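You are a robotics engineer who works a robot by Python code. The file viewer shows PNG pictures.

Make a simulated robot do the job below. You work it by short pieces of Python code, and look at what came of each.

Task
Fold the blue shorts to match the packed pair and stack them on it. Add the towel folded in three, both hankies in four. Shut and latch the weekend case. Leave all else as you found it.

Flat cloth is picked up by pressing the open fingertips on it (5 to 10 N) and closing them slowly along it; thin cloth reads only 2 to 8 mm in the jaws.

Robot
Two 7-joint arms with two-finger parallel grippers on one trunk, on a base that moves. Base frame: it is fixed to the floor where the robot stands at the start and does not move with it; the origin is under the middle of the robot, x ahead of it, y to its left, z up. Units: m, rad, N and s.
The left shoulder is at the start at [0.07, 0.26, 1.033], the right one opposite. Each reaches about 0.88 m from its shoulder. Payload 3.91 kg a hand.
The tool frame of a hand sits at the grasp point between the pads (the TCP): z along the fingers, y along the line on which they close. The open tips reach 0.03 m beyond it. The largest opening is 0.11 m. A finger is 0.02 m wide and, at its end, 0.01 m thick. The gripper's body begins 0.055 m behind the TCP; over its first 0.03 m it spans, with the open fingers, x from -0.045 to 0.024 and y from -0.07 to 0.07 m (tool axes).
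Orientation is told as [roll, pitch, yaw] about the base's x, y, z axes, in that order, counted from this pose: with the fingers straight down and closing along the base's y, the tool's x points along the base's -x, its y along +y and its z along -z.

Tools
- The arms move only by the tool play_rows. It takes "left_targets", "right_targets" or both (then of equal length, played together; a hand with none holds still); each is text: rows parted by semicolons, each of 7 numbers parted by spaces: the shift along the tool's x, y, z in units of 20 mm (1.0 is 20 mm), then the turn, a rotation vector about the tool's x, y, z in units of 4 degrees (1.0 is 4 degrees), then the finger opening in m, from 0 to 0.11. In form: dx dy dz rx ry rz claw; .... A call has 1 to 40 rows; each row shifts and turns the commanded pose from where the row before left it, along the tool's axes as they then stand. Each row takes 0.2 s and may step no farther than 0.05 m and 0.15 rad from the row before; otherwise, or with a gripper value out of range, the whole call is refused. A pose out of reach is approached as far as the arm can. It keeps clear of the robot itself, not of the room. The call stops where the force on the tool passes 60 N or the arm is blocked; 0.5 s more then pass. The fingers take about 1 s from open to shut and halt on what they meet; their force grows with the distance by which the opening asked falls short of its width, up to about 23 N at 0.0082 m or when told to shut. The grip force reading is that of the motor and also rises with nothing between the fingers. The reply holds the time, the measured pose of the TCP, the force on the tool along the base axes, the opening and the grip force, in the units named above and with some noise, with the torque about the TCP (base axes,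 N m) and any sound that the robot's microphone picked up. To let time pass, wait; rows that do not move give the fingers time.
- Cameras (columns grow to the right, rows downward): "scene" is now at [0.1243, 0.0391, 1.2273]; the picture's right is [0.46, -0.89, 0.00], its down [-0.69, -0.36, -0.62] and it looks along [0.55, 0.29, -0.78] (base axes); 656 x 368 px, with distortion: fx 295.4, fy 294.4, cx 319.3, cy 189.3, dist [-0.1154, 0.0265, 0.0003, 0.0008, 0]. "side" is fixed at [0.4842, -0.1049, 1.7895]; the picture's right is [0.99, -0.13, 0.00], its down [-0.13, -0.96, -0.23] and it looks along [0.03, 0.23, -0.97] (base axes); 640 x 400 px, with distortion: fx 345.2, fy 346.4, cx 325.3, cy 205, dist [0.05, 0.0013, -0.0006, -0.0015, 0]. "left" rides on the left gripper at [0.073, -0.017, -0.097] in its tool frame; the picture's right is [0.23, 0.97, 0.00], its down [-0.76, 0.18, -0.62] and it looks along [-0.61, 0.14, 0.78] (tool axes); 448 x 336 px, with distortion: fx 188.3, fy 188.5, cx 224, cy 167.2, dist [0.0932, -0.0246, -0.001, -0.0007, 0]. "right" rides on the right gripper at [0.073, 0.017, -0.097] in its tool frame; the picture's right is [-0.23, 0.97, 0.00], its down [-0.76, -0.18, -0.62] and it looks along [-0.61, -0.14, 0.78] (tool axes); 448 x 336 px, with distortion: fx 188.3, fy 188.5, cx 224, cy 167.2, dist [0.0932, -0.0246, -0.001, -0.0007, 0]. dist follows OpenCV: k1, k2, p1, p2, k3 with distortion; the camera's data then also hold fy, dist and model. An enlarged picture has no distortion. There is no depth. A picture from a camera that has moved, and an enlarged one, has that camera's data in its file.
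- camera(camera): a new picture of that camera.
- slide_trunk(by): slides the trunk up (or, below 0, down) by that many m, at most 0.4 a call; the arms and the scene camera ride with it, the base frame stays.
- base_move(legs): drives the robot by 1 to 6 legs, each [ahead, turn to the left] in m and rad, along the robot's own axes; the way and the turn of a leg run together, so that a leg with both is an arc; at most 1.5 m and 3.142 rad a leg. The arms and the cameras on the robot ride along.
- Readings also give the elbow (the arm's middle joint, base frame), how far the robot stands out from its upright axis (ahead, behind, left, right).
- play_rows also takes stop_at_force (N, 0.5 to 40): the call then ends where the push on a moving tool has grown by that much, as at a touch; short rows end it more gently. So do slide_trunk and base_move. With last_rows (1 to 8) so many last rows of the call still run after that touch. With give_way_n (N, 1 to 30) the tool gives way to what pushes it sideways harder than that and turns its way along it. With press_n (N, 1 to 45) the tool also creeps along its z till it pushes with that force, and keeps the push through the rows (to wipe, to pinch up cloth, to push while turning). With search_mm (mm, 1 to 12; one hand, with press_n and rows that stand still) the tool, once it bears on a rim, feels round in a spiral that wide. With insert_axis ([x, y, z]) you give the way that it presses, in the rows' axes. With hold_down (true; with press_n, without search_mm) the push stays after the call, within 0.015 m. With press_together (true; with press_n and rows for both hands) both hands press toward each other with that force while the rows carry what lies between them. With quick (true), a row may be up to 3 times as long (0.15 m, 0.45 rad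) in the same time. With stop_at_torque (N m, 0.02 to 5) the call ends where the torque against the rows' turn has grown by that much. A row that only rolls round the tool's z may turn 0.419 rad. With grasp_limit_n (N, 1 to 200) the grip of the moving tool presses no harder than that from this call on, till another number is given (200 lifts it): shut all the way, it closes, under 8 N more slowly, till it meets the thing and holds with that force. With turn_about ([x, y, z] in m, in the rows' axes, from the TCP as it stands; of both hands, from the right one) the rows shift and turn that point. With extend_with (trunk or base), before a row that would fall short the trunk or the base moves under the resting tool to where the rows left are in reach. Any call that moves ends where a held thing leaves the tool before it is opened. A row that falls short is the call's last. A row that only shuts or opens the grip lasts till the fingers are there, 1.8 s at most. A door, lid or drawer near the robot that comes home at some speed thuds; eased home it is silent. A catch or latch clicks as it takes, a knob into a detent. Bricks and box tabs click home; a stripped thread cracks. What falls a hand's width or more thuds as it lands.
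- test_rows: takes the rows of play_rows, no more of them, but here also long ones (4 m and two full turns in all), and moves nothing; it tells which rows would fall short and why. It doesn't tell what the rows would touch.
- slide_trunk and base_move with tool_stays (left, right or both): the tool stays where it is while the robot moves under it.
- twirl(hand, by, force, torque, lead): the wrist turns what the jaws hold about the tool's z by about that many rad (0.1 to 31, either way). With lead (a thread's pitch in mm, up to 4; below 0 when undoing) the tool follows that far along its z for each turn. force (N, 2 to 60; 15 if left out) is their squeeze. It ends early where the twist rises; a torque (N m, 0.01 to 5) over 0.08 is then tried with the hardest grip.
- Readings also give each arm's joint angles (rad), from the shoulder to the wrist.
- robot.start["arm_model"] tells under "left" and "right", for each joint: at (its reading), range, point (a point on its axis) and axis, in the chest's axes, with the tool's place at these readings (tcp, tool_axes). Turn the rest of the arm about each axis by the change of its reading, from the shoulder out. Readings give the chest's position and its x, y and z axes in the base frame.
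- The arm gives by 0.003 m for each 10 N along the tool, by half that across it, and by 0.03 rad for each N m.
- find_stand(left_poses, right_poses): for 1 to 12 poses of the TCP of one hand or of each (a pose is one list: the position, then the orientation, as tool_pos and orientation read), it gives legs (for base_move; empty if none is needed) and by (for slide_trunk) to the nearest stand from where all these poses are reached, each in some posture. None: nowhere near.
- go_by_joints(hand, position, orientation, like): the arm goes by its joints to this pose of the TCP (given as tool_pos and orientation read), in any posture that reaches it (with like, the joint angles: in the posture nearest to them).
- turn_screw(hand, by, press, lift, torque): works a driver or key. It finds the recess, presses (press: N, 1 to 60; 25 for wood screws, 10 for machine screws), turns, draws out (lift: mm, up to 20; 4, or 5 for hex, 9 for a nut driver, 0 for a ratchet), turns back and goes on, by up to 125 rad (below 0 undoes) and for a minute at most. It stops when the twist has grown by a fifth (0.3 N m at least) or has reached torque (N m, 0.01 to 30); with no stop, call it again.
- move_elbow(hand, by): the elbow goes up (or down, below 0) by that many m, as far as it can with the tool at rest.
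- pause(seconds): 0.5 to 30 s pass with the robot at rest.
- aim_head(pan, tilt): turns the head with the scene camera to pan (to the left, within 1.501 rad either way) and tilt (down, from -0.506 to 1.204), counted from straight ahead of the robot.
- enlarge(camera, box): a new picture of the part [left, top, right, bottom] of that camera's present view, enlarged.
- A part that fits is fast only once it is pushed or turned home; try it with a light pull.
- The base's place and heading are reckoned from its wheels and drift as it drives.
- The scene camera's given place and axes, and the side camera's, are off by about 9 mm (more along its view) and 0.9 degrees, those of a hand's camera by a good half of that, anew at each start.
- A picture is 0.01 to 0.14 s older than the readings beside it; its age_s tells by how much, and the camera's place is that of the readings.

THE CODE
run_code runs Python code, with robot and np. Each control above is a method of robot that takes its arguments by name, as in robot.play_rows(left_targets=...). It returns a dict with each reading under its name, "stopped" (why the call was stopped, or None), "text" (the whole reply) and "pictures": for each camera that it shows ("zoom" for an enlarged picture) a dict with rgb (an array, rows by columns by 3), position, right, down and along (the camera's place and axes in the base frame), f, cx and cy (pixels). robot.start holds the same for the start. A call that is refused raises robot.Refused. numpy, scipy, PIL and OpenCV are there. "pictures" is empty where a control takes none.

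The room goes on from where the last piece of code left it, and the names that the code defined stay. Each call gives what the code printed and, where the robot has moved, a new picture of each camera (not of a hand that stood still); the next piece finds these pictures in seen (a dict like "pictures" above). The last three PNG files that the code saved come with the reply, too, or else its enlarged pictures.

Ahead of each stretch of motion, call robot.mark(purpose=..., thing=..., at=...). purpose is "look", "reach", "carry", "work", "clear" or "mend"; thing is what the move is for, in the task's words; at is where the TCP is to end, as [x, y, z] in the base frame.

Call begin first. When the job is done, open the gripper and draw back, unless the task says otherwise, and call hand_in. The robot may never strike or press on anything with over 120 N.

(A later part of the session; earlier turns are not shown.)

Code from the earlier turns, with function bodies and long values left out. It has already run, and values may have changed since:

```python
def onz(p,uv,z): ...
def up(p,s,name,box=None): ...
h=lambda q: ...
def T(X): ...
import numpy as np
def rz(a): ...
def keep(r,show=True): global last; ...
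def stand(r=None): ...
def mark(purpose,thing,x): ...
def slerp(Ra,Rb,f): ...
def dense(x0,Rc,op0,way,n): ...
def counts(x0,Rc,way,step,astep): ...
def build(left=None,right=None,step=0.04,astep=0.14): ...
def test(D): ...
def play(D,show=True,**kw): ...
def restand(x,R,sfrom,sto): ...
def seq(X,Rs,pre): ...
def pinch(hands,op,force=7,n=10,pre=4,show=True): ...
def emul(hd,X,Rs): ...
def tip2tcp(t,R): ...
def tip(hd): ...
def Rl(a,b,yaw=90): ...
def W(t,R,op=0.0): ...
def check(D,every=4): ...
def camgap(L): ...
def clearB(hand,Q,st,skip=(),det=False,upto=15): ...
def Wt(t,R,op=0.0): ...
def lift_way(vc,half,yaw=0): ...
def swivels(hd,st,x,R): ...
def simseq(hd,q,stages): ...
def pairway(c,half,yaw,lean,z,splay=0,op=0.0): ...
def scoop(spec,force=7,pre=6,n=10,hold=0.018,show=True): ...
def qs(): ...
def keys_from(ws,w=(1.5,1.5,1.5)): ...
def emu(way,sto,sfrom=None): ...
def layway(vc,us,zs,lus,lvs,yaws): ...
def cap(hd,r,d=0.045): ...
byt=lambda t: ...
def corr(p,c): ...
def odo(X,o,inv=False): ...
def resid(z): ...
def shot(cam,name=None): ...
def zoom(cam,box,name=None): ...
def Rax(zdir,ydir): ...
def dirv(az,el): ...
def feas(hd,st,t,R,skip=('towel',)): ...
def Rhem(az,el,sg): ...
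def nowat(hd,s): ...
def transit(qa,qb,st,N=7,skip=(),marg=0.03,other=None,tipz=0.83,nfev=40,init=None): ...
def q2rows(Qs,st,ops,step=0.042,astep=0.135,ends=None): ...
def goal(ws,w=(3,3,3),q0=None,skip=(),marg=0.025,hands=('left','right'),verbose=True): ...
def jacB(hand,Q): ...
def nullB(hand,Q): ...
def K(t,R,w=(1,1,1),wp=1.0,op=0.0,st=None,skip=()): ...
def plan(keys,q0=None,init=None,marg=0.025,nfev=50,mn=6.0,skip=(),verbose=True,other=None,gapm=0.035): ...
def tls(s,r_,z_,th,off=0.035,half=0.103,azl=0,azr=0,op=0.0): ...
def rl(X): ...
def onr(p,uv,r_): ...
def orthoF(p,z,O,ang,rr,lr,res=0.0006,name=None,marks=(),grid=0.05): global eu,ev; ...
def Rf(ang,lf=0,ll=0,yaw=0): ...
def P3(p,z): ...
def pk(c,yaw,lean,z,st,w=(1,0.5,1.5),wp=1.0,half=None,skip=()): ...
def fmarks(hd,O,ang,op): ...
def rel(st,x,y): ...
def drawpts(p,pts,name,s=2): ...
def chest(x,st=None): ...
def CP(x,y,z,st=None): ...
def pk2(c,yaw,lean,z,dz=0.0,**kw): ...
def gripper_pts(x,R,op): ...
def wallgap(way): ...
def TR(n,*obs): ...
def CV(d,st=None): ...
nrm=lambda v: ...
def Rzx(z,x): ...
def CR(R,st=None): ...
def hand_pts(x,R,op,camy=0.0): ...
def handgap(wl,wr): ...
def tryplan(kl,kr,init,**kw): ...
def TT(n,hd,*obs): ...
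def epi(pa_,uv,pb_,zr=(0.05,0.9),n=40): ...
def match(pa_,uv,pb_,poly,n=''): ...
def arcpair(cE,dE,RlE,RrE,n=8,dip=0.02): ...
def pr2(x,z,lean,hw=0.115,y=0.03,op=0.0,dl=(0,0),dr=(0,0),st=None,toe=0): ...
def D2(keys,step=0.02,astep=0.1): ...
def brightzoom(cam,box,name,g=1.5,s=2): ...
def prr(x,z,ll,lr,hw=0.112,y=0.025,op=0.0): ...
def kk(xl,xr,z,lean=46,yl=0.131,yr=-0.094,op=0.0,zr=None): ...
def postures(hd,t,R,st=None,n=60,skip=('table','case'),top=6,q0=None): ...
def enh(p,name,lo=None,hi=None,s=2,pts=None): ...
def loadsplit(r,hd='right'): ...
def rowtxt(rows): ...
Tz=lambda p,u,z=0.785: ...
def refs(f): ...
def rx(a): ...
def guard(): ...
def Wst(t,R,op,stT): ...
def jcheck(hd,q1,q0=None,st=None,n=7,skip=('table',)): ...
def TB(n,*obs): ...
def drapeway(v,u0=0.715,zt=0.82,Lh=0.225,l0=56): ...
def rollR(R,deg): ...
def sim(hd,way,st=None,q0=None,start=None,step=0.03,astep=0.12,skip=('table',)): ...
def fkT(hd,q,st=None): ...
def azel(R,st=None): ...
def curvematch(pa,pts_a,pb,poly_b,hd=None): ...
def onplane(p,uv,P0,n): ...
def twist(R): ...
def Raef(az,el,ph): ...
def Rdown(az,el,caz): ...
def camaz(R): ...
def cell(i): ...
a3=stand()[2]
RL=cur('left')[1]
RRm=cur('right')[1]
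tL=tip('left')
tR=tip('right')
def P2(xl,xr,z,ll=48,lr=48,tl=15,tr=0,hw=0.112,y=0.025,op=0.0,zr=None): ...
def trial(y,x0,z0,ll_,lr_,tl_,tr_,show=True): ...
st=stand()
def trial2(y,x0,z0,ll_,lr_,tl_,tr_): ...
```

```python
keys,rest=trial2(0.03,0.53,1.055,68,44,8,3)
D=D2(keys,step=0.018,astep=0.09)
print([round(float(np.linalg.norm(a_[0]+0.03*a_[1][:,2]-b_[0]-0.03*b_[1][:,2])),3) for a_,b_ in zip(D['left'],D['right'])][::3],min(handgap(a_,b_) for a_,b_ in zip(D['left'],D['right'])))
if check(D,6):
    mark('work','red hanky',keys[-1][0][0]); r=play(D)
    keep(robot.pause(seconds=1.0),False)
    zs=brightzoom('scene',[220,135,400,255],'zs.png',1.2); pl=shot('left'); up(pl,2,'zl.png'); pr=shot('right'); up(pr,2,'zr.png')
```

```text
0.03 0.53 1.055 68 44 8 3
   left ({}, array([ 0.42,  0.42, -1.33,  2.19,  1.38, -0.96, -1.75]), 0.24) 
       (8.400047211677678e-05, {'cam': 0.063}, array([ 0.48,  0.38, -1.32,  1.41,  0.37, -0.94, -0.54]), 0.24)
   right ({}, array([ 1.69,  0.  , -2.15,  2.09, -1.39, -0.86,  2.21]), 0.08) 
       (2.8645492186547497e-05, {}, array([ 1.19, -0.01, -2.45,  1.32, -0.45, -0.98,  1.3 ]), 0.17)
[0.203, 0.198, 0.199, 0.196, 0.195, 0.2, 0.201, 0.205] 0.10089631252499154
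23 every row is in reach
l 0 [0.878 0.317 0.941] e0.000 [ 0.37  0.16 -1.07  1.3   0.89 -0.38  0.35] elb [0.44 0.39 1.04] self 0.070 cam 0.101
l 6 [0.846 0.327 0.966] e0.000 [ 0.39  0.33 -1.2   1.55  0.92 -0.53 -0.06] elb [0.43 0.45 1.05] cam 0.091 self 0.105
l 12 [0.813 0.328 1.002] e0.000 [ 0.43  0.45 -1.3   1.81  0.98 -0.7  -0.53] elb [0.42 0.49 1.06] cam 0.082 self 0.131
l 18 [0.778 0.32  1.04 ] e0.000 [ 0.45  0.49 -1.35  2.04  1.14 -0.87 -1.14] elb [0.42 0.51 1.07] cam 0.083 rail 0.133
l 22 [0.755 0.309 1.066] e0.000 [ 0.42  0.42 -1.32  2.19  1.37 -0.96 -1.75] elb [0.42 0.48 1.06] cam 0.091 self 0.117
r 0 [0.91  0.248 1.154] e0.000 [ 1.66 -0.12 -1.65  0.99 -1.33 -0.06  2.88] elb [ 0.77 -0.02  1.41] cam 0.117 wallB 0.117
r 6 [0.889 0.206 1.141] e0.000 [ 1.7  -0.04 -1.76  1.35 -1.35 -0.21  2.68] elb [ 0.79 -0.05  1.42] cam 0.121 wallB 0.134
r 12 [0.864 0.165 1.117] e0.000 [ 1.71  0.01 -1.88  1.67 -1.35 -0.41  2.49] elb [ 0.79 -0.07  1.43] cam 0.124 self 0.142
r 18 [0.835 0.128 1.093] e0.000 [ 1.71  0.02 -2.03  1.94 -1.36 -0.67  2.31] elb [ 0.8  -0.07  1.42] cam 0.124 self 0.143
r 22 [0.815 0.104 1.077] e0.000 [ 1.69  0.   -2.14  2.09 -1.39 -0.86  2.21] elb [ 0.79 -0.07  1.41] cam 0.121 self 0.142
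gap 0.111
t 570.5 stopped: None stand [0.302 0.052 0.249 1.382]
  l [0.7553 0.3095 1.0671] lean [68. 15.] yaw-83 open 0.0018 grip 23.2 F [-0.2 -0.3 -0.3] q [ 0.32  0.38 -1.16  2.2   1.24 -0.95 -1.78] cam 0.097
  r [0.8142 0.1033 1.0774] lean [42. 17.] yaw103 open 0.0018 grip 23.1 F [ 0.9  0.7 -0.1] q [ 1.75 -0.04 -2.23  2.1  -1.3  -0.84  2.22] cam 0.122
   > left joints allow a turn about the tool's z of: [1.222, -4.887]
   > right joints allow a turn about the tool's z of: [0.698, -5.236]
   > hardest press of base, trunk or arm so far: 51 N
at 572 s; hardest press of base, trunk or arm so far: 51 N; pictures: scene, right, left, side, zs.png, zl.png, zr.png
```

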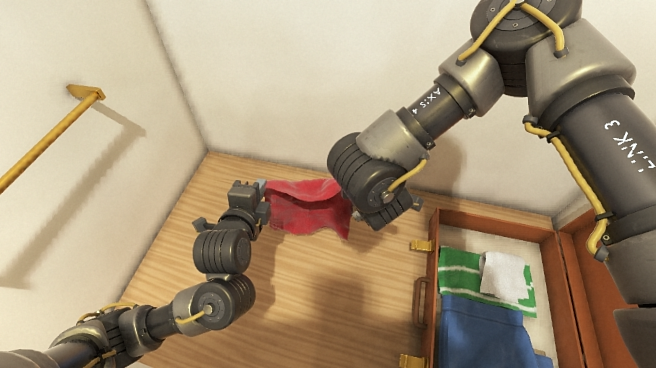

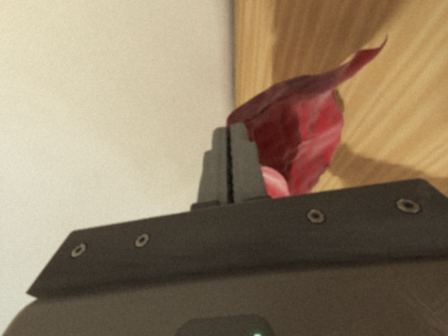

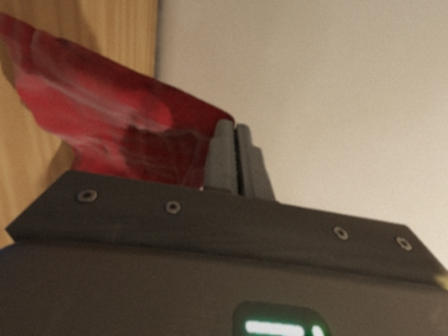

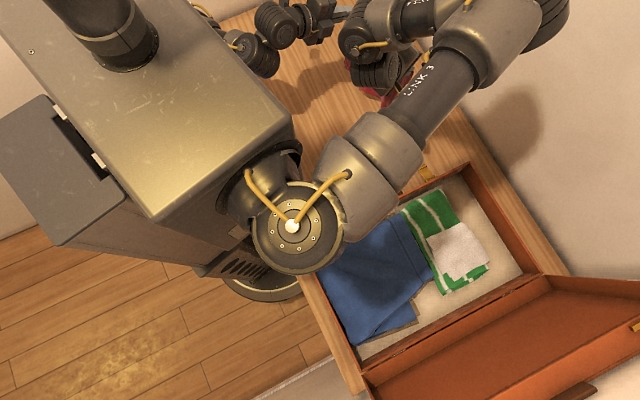

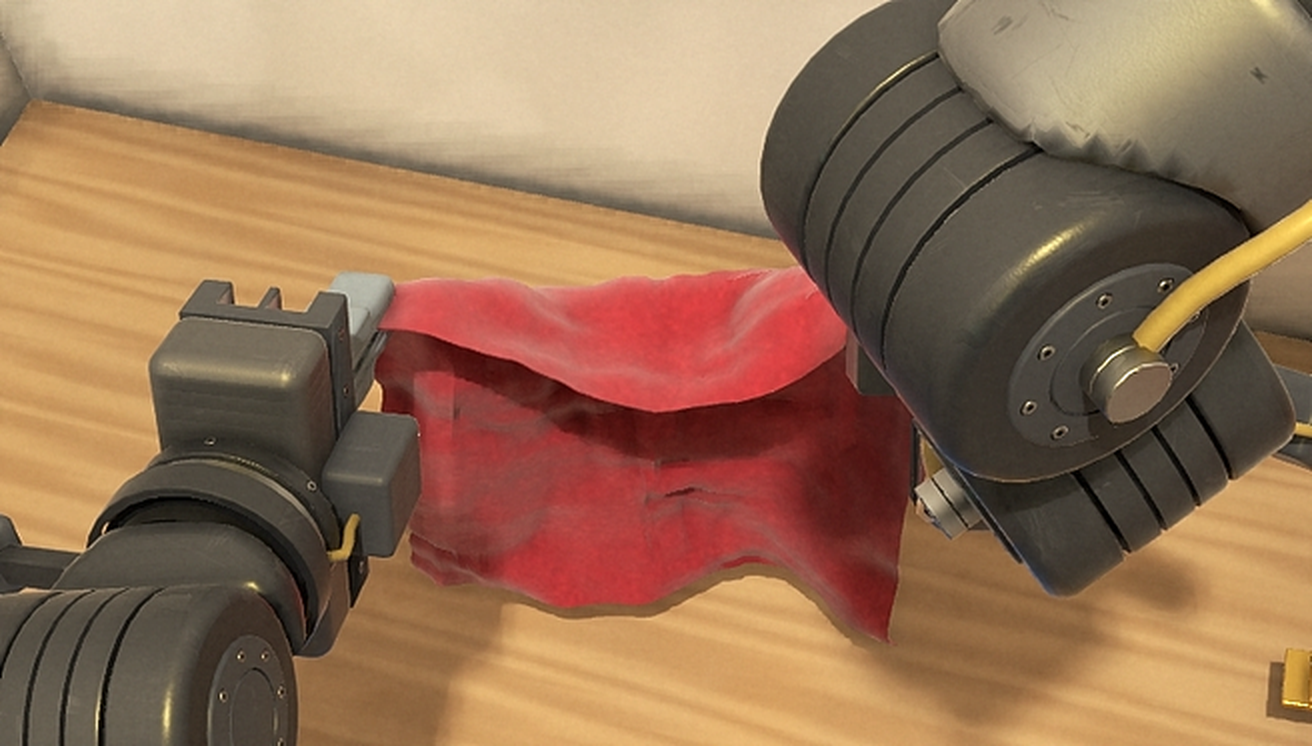

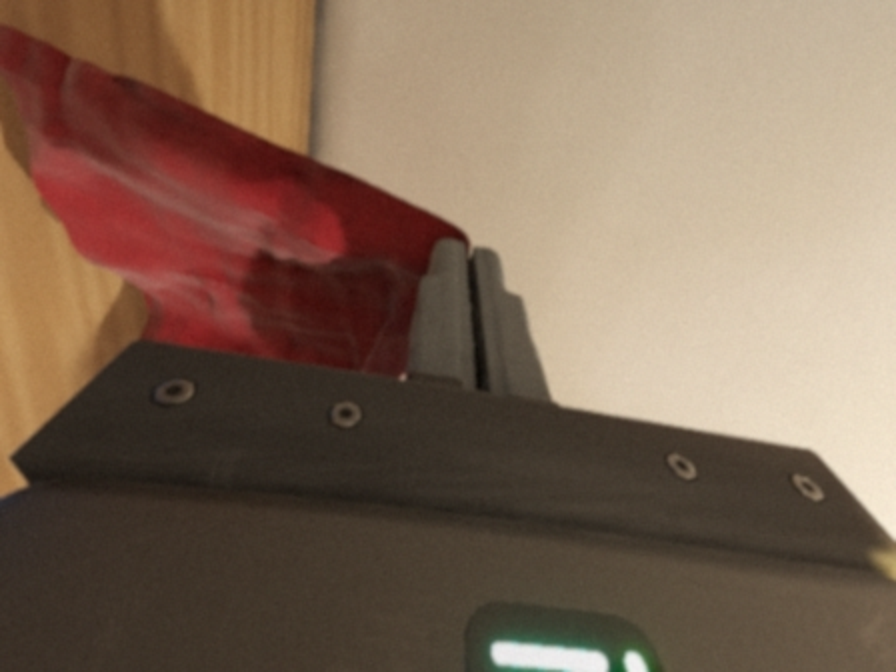

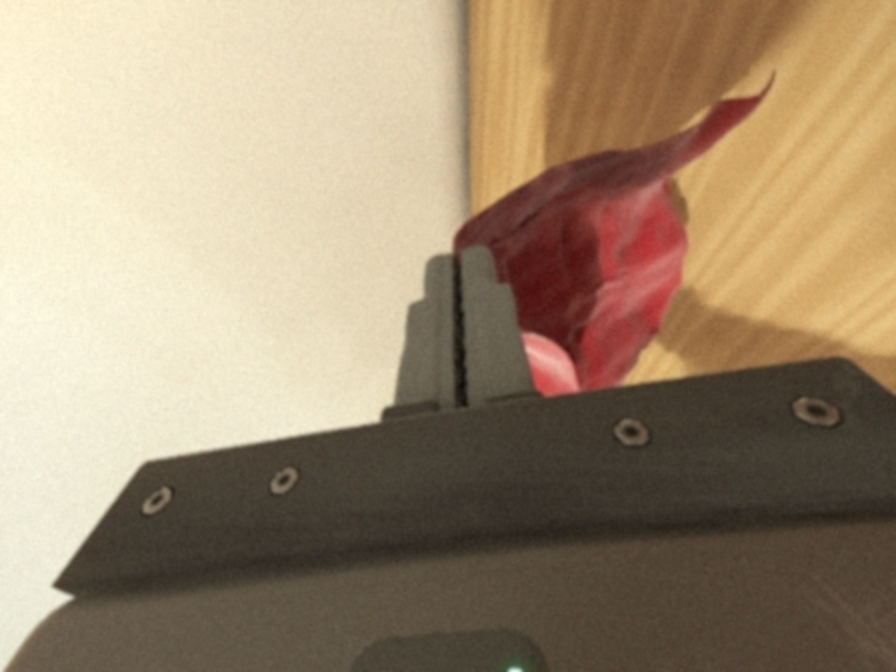

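```python
K3=TR('K3',(zs,h((890,642))),(pr,h((775,72))))
TR('hem mid',(zs,h((600,607))),(pl,h((75,245))))
TR('sag',(zs,h((660,411))),(pr,h((578,385))))
for z_ in (0.80,0.81,0.82): print(z_,[chest(T(onz(zs,h(u),z_)))[:2].round(3) for u in [(412,560),(445,585),(600,607),(750,563)]])
print(chest(tip('left')),chest(tip('right')))
F0=[T(last[k+'_contact_force']) for k in ('left','right')]
def k_(x,z,l1=68,t1=8,l2=44,t2=3,hw=0.113,y=0.03,xr=None,op=0.0,zr=None): return (W(CP(x,y+hw,z),Raef(-t1,l1-90,-90),op),W(CP(x if xr is None else xr,y-hw,z if zr is None else zr),Rf(a3,l2,t2,90),op))
D=D2([k_(0.525,1.052,hw=0.113)],step=0.003)
print(test(D)); mark('work','red hanky',D['left'][-1][0]); r=play(D,stop_at_force=3)
print([(T(last[k+'_contact_force'])-F).round(1) for k,F in zip(('left','right'),F0)],np.linalg.norm(tip('left')-tip('right')))
zs=brightzoom('scene',[220,135,400,255],'zs.png',1.2)
```

```text
K3 [ 0.492 -0.074  0.841] [0.0043 0.0043]
hem mid [0.513 0.06  0.845] [0.0011 0.0011]
sag [0.51  0.028 1.007] [0.0015 0.0015]
0.8 [array([0.561, 0.157]), array([0.547, 0.139]), array([0.535, 0.064]), array([ 0.559, -0.009])]
0.81 [array([0.556, 0.155]), array([0.542, 0.138]), array([0.53 , 0.063]), array([ 0.553, -0.009])]
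0.82 [array([0.55 , 0.153]), array([0.537, 0.136]), array([0.525, 0.062]), array([ 0.548, -0.009])]
[0.53   0.1338 1.0554] [ 0.5301 -0.0751  1.0556]
every row is in reach
t 573.7 stopped: None stand [0.302 0.052 0.249 1.383]
  l [0.7483 0.3167 1.0631] lean [68. 15.] yaw-84 open 0.0018 grip 22.6 F [-0.5 -0.5 -0.3] q [ 0.26  0.4  -1.1   2.21  1.17 -0.93 -1.76] cam 0.098
  r [0.812  0.0943 1.0736] lean [42. 17.] yaw103 open 0.0018 grip 23.2 F [0.7 0.3 0.1] q [ 1.74 -0.02 -2.24  2.12 -1.3  -0.87  2.24] cam 0.122
   > left joints allow a turn about the tool's z of: [1.222, -4.712]
   > right joints allow a turn about the tool's z of: [0.698, -5.236]
   > hardest press of base, trunk or arm so far: 51 N
[array([-0. , -0.1,  0. ]), array([ 0.1, -0.3,  0.2])] 0.22582914088786046
at 574 s; hardest press of base, trunk or arm so far: 51 N; pictures: scene, right, left, side, zs.png
```

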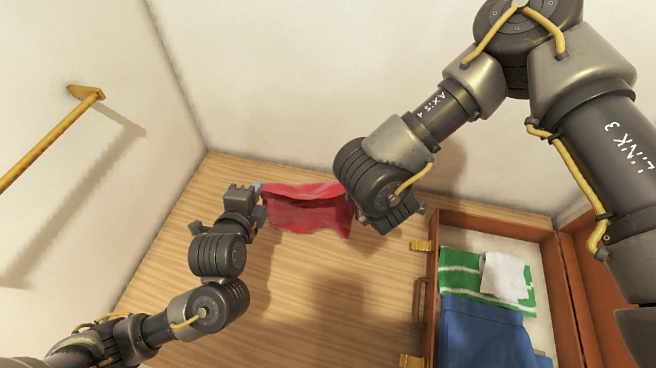

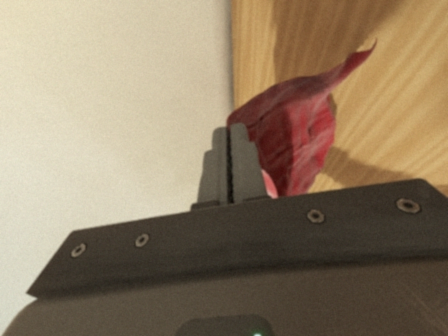

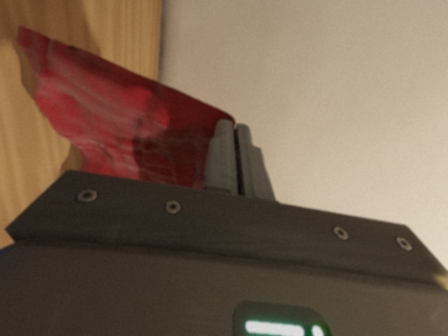

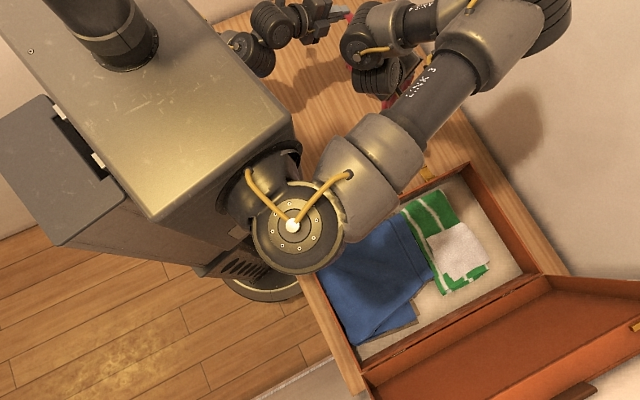

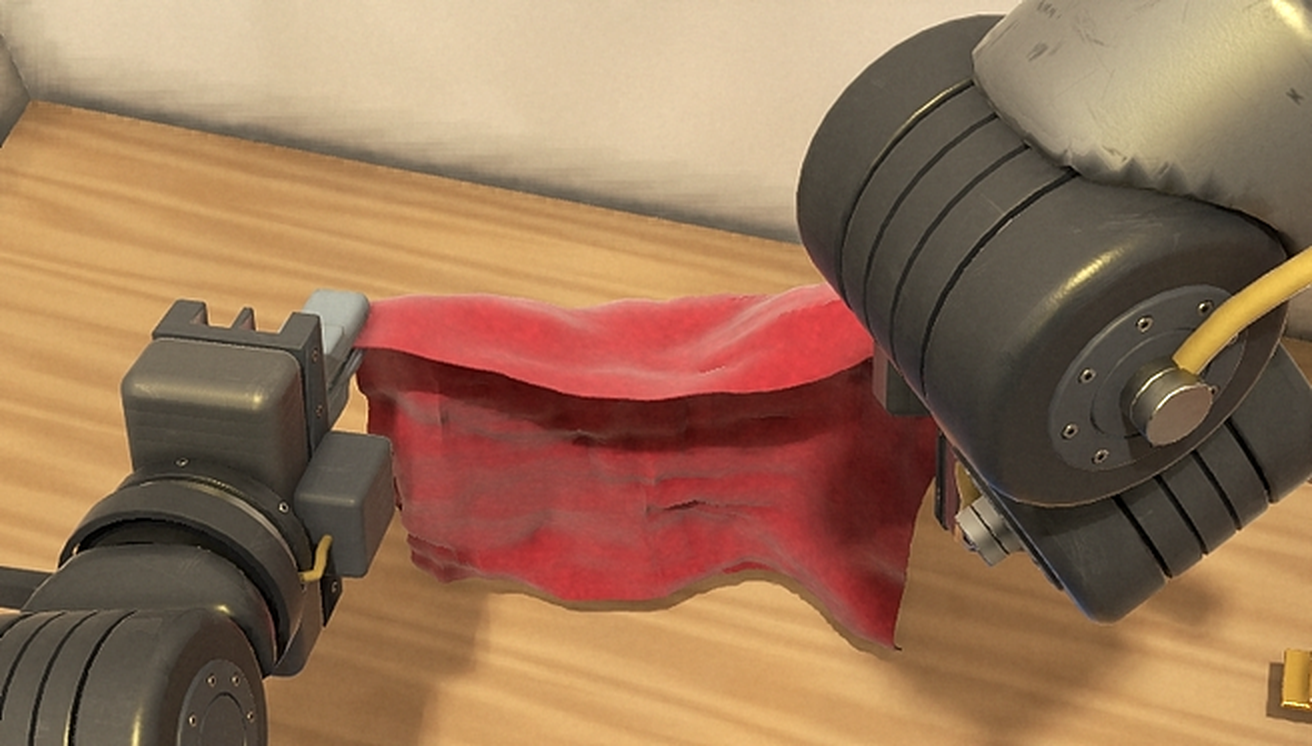

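```python
F0=[T(last[k+'_contact_force']) for k in ('left','right')]
D=D2([k_(0.525,1.045,hw=0.121)],step=0.002)
mark('work','red hanky',D['left'][-1][0]); r=play(D,stop_at_force=2)
keep(robot.pause(seconds=0.6),False)
print([(T(last[k+'_contact_force'])-F).round(1) for k,F in zip(('left','right'),F0)],np.linalg.norm(tip('left')-tip('right')))
zs=brightzoom('scene',[220,135,400,255],'zs.png',1.2); pl=shot('left'); up(pl,2,'zl.png'); pr=shot('right'); up(pr,2,'zr.png')
```

```text
t 575.5 stopped: None stand [0.302 0.052 0.249 1.383]
  l [0.7465 0.3245 1.0566] lean [68. 16.] yaw-84 open 0.0018 grip 23.2 F [-0.5 -0.3 -0.3] q [ 0.26  0.44 -1.12  2.2   1.13 -0.91 -1.68] cam 0.097
  r [0.8138 0.0868 1.0673] lean [43. 17.] yaw103 open 0.0018 grip 23.3 F [0.7 0.6 0.2] q [ 1.73 -0.02 -2.26  2.12 -1.31 -0.9   2.25] cam 0.122
   > left joints allow a turn about the tool's z of: [1.396, -4.712]
   > right joints allow a turn about the tool's z of: [0.698, -5.236]
   > hardest press of base, trunk or arm so far: 51 N
[array([0., 0., 0.]), array([-0.2,  0.4,  0. ])] 0.24174709639471018
at 576 s; hardest press of base, trunk or arm so far: 51 N; pictures: scene, right, left, side, zs.png, zl.png, zr.png
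```

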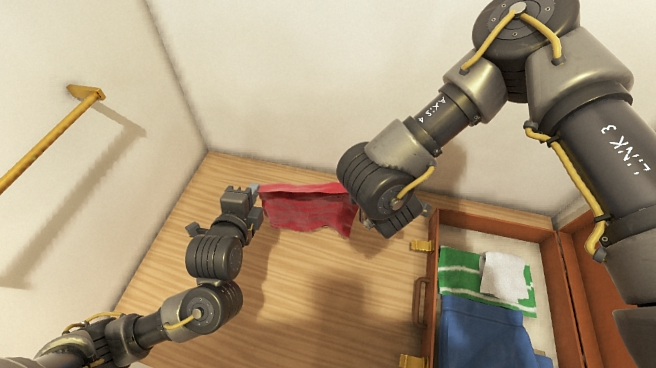

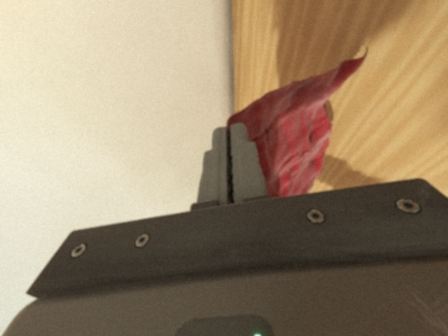

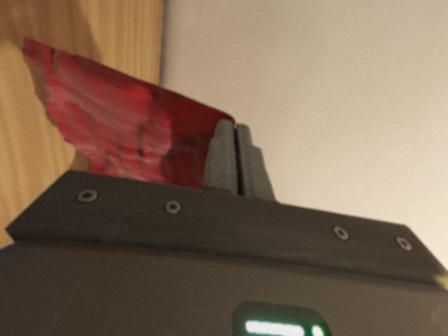

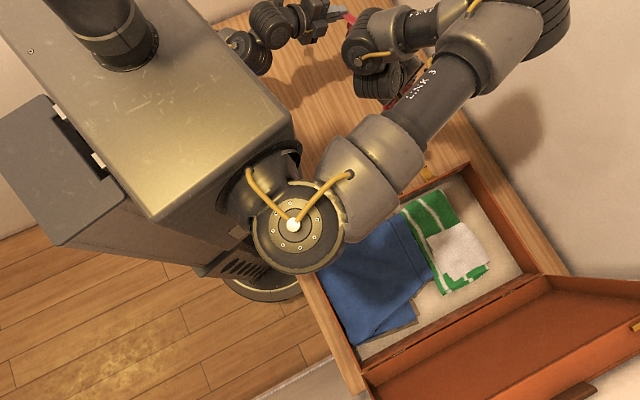

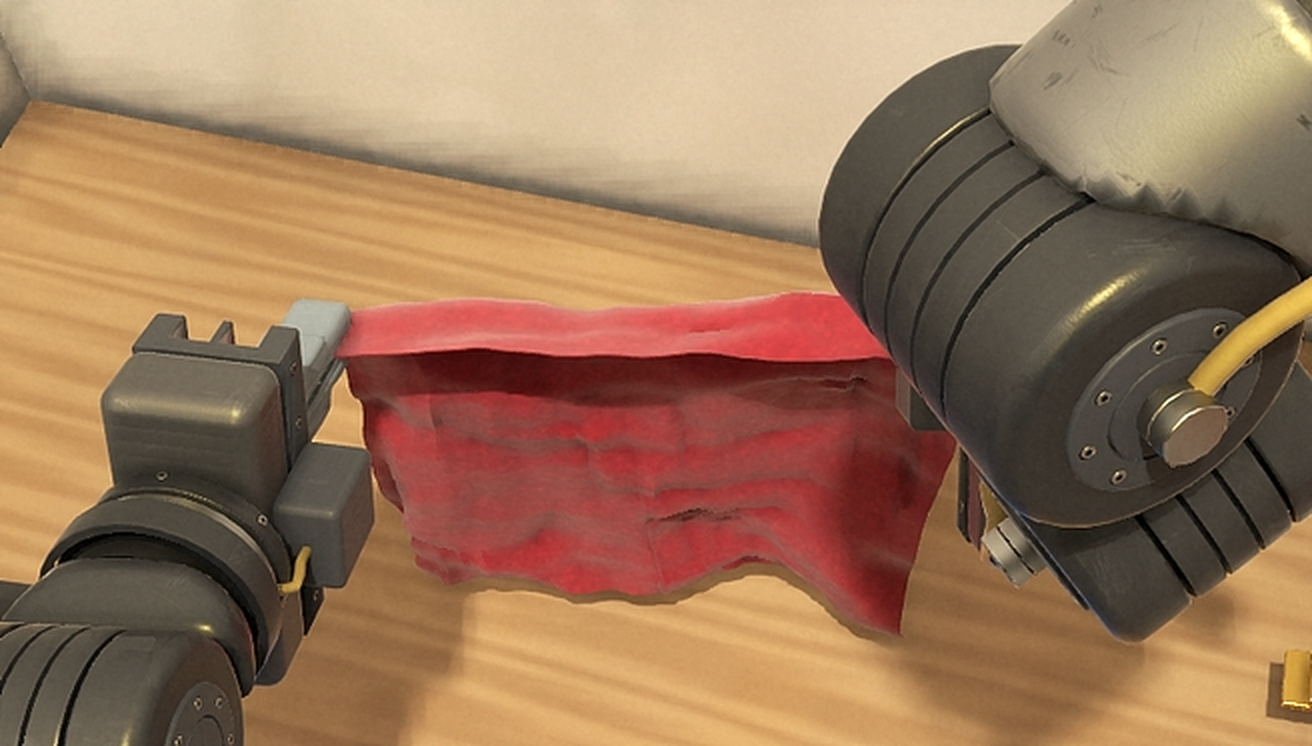

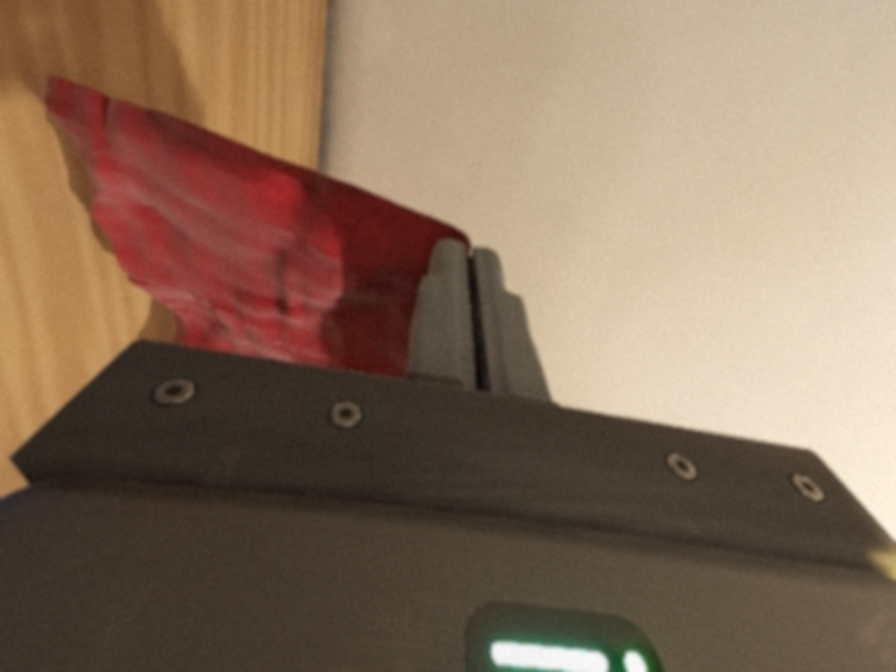

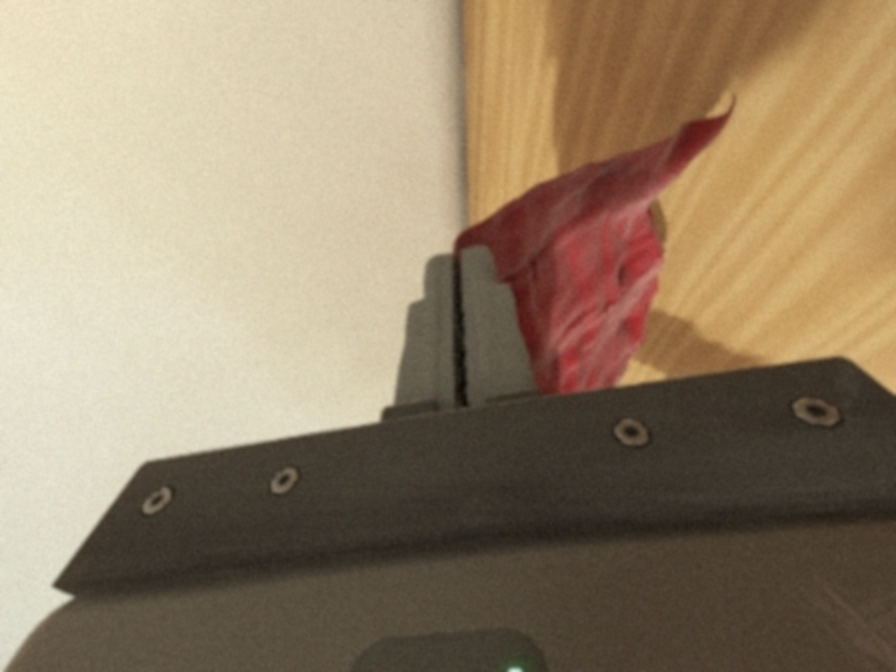

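```python
TR('K3',(zs,h((900,633))),(pr,h((733,98)))); TR('K4',(zs,h((412,545))),(pl,h((50,76))))
HW=0.1195
keys=[k_(0.527,1.016,66,8,44,3,HW),k_(0.543,0.995,64,7,44,3,HW),k_(0.573,0.975,62,6,44,2,HW),k_(0.668,0.882,48,2,45,0,HW)]
D=D2(keys,step=0.012)
if check(D,6):
    mark('work','red hanky',keys[-1][0][0]); r=play(D)
    zs=brightzoom('scene',[230,155,400,260],'zs.png',1.2); pl=shot('left'); up(pl,2,'zl.png'); pr=shot('right'); up(pr,2,'zr.png')
```

```text
K3 [ 0.505 -0.079  0.827] [0.0026 0.0026]
K4 [0.546 0.151 0.831] [0.0052 0.0052]
22 every row is in reach
l 0 [0.747 0.324 1.047] e0.000 [ 0.26  0.45 -1.13  2.17  1.1  -0.91 -1.63] elb [0.37 0.48 1.05] cam 0.096 self 0.123
l 6 [0.772 0.329 1.003] e0.000 [ 0.32  0.47 -1.14  2.01  0.92 -0.93 -1.36] elb [0.39 0.49 1.05] cam 0.087 self 0.133
l 12 [0.819 0.34  0.967] e0.000 [ 0.39  0.44 -1.07  1.8   0.6  -0.97 -1.06] elb [0.42 0.49 1.06] cam 0.076 self 0.130
l 18 [0.867 0.351 0.924] e0.000 [ 0.44  0.34 -0.92  1.54  0.26 -0.95 -0.86] elb [0.45 0.46 1.06] cam 0.072 self 0.113
l 21 [0.891 0.357 0.902] e0.000 [ 0.48  0.28 -0.86  1.39  0.14 -0.92 -0.82] elb [0.47 0.45 1.06] cam 0.073 self 0.104
r 0 [0.814 0.087 1.057] e0.000 [ 1.7  -0.02 -2.27  2.1  -1.29 -0.91  2.22] elb [ 0.79 -0.06  1.41] cam 0.122 self 0.141
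r 6 [0.838 0.094 1.012] e0.000 [ 1.61  0.04 -2.3   1.93 -1.07 -0.95  1.92] elb [ 0.8  -0.08  1.38] cam 0.115 self 0.147
r 12 [0.883 0.106 0.973] e0.000 [ 1.55  0.05 -2.36  1.71 -0.8  -0.89  1.63] elb [ 0.8  -0.09  1.35] cam 0.108 self 0.148
r 18 [0.928 0.119 0.927] e0.000 [ 1.46  0.   -2.45  1.43 -0.58 -0.77  1.44] elb [ 0.79 -0.07  1.32] cam 0.106 wallB 0.123
r 21 [0.951 0.125 0.903] e0.000 [ 1.41 -0.03 -2.49  1.27 -0.5  -0.7   1.37] elb [ 0.78 -0.06  1.3 ] wallB 0.101 cam 0.106
gap 0.145
t 581.0 stopped: None stand [0.303 0.052 0.249 1.383]
  l [0.891  0.3566 0.9023] lean [47. 13.] yaw-78 open 0.0018 grip 22.9 F [-0.6 -0.3 -0.2] q [ 0.48  0.28 -0.85  1.39  0.12 -0.92 -0.81] cam 0.073
  r [0.9515 0.1241 0.9025] lean [44. 14.] yaw104 open 0.0018 grip 22.7 F [ 0.3  0.4 -0.6] q [ 1.29  0.11 -2.2   1.26 -0.5  -0.8   1.05] cam 0.095
   > left joints allow a turn about the tool's z of: [4.189, -1.745]
   > right joints allow a turn about the tool's z of: [4.538, -4.363]
   > hardest press of base, trunk or arm so far: 51 N
at 581 s; hardest press of base, trunk or arm so far: 51 N; pictures: scene, right, left, side, zs.png, zl.png, zr.png
```

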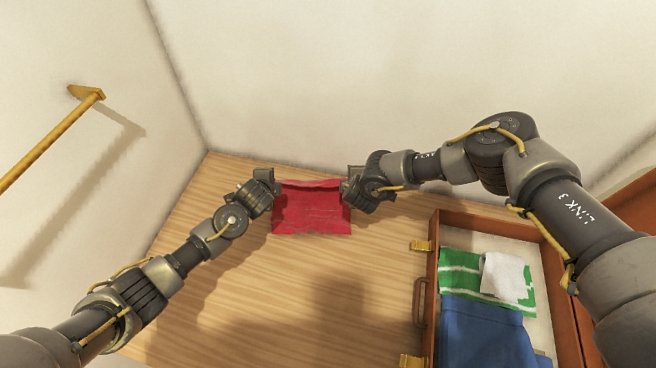

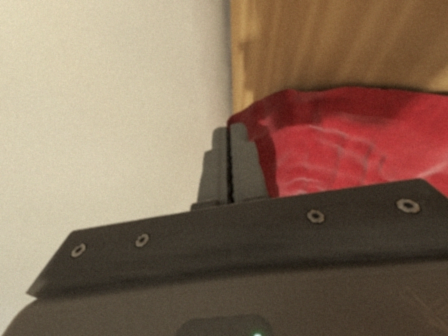

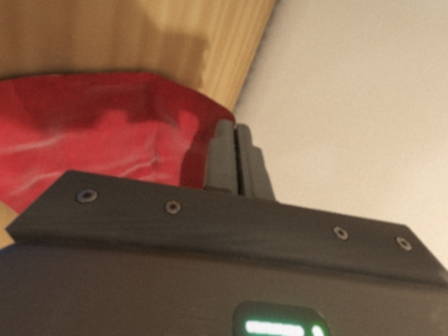

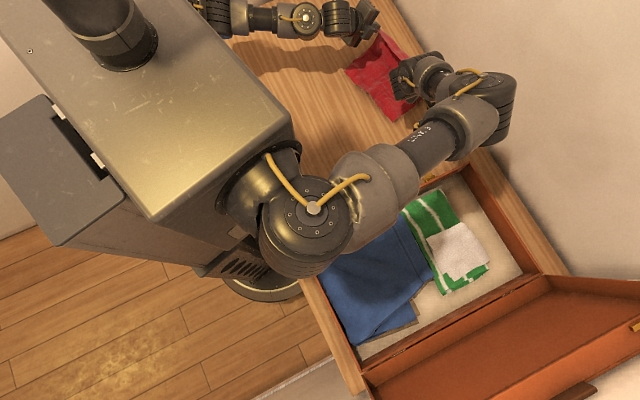

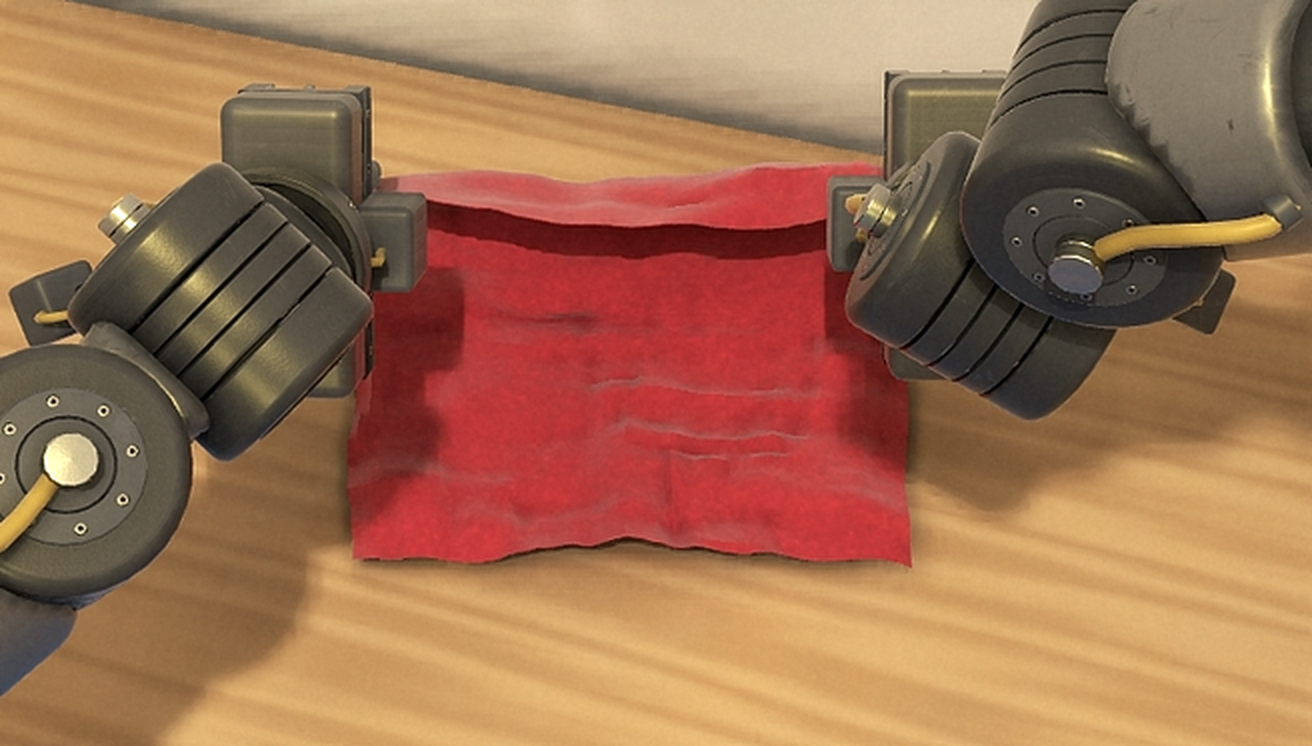

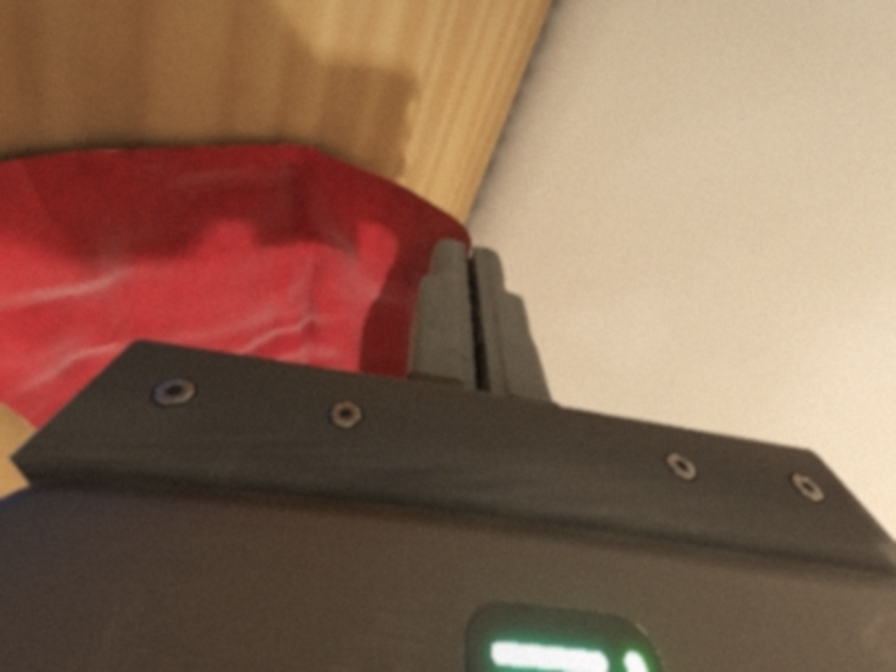

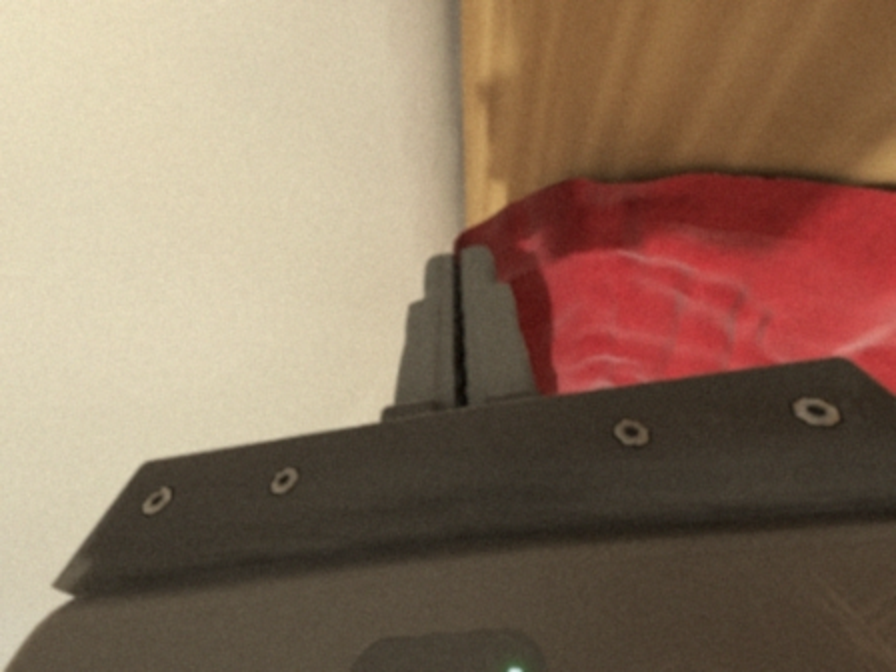

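```python
for u in [(353,558),(480,561),(635,537),(780,553),(912,569)]: print('hem',u,chest(T(onz(zs,h(u),0.785))).round(4))
for u in [(0,160),(150,147),(300,145),(0,403),(37,425)]: print('L',u,chest(T(onz(pl,h(u),0.785))).round(3))
for u in [(895,190),(700,173),(575,178)]: print('R',u,chest(T(onz(pr,h(u),0.785))).round(3))
zd=brightzoom('side',[330,15,440,130],'zd.png',1.2)
print('tips',chest(tip('left')).round(3),chest(tip('right')).round(3))
```

```text
hem (353, 558) [0.5404 0.1516 0.785 ]
hem (480, 561) [0.5388 0.097  0.785 ]
hem (635, 537) [0.5501 0.0308 0.785 ]
hem (780, 553) [ 0.5422 -0.0316  0.785 ]
hem (912, 569) [ 0.5344 -0.0877  0.785 ]
L (0, 160) [0.57  0.16  0.785]
L (150, 147) [0.606 0.162 0.785]
L (300, 145) [0.662 0.161 0.785]
L (0, 403) [0.539 0.074 0.785]
L (37, 425) [0.543 0.057 0.785]
R (895, 190) [ 0.566 -0.088  0.785]
R (700, 173) [ 0.62  -0.093  0.785]
R (575, 178) [ 0.674 -0.09   0.785]
tips [0.668 0.149 0.882] [ 0.668 -0.09   0.881]
at 581 s; hardest press of base, trunk or arm so far: 51 N; pictures: zd.png
```

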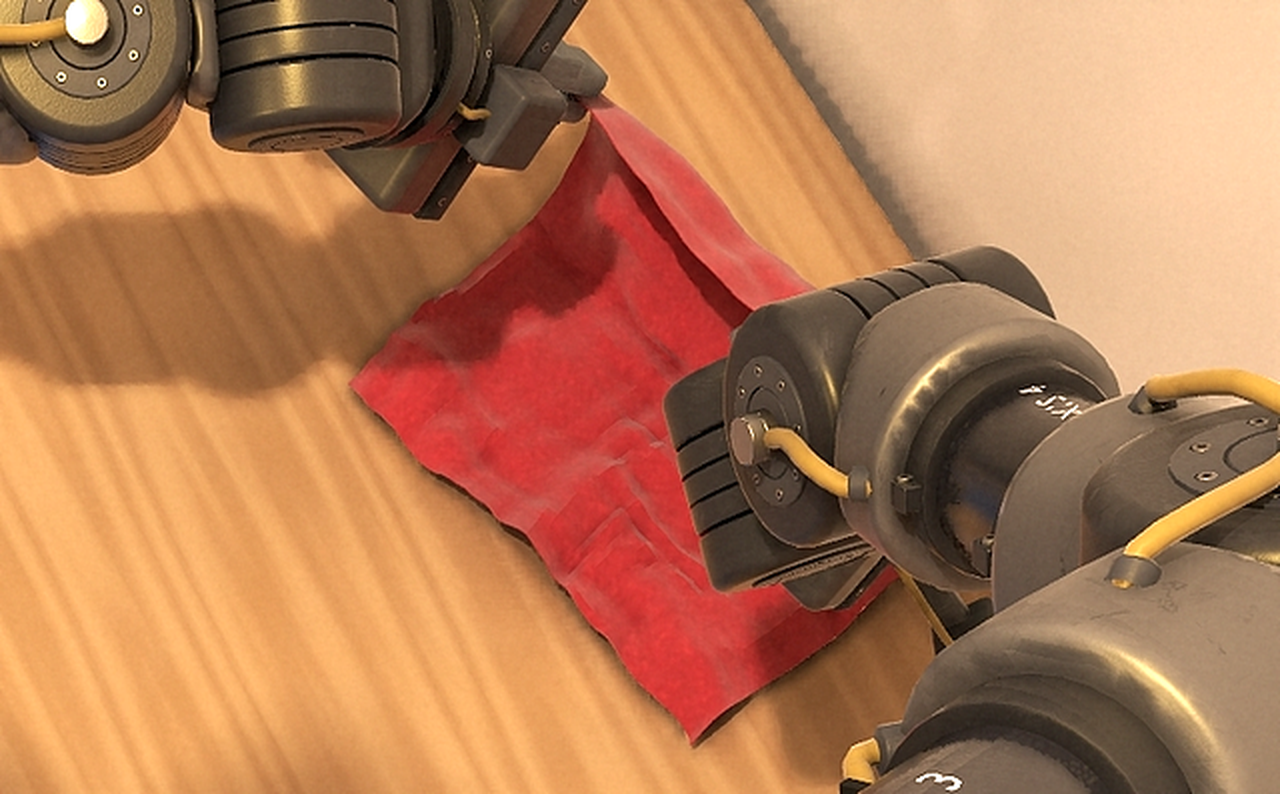

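```python
keys=[k_(0.626,0.868,47,1,45,0,HW,xr=0.62),k_(0.591,0.839,46,0,45,0,HW,xr=0.579),k_(0.568,0.813,46,0,45,0,HW,xr=0.552),k_(0.562,0.802,46,0,45,0,HW,xr=0.544)]
D=D2(keys,step=0.011)
print([round(float(hand_pts(*D[k][-1],camy=c)[:,2].min()),3) for k,c in (('left',-0.017),('right',0.017))])
if check(D,5):
    mark('work','red hanky',keys[-1][0][0]); r=play(D)
    zs=brightzoom('scene',[230,165,400,265],'zs.png',1.2); zl=brightzoom('left',[60,60,300,240],'zl.png',1.3); zr=brightzoom('right',[160,60,400,240],'zr.png',1.3)
```

```text
[0.795, 0.795]
16 every row is in reach
l 0 [0.883 0.354 0.9  ] e0.000 [ 0.46  0.29 -0.86  1.41  0.14 -0.93 -0.81] elb [0.46 0.45 1.06] cam 0.072 self 0.105
l 5 [0.844 0.344 0.883] e0.000 [ 0.4   0.32 -0.94  1.49  0.27 -0.97 -0.83] elb [0.44 0.45 1.05] cam 0.070 self 0.107
l 10 [0.812 0.336 0.853] e0.000 [ 0.35  0.33 -1.02  1.49  0.38 -0.94 -0.85] elb [0.42 0.45 1.05] cam 0.072 self 0.106
l 15 [0.789 0.33  0.823] e0.000 [ 0.31  0.33 -1.07  1.45  0.45 -0.88 -0.85] elb [0.4  0.45 1.04] cam 0.076 self 0.104
r 0 [0.942 0.122 0.9  ] e0.000 [ 1.29  0.12 -2.2   1.3  -0.5  -0.83  1.06] elb [ 0.79 -0.11  1.26] cam 0.094 wallB 0.110
r 5 [0.897 0.111 0.883] e0.000 [ 1.25  0.14 -2.21  1.42 -0.52 -0.96  1.11] elb [ 0.78 -0.12  1.25] cam 0.091 case 0.134
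r 10 [0.859 0.101 0.854] e0.000 [ 1.19  0.13 -2.27  1.45 -0.47 -1.05  1.13] elb [ 0.77 -0.12  1.22] cam 0.088 case 0.114
r 15 [0.831 0.094 0.823] e0.000 [ 1.13  0.1  -2.34  1.43 -0.4  -1.09  1.13] elb [ 0.76 -0.11  1.2 ] cam 0.086 case 0.101
gap 0.139
t 584.9 stopped: None stand [0.302 0.052 0.249 1.382]
  l [0.7896 0.3297 0.8228] lean [45. 15.] yaw-76 open 0.0018 grip 22.9 F [-0.3 -0.3  0. ] q [ 0.31  0.33 -1.07  1.45  0.45 -0.89 -0.85] cam 0.076
  r [0.8304 0.0935 0.8238] lean [44. 13.] yaw104 open 0.0018 grip 22.3 F [ 0.9  0.3 -0.1] q [ 1.11  0.13 -2.28  1.44 -0.39 -1.1   1.07] cam 0.083
   > left joints allow a turn about the tool's z of: [4.189, -2.094]
   > right joints allow a turn about the tool's z of: [4.538, -4.538]
   > hardest press of base, trunk or arm so far: 51 N
at 585 s; hardest press of base, trunk or arm so far: 51 N; pictures: scene, right, left, side, zs.png, zl.png, zr.png
```

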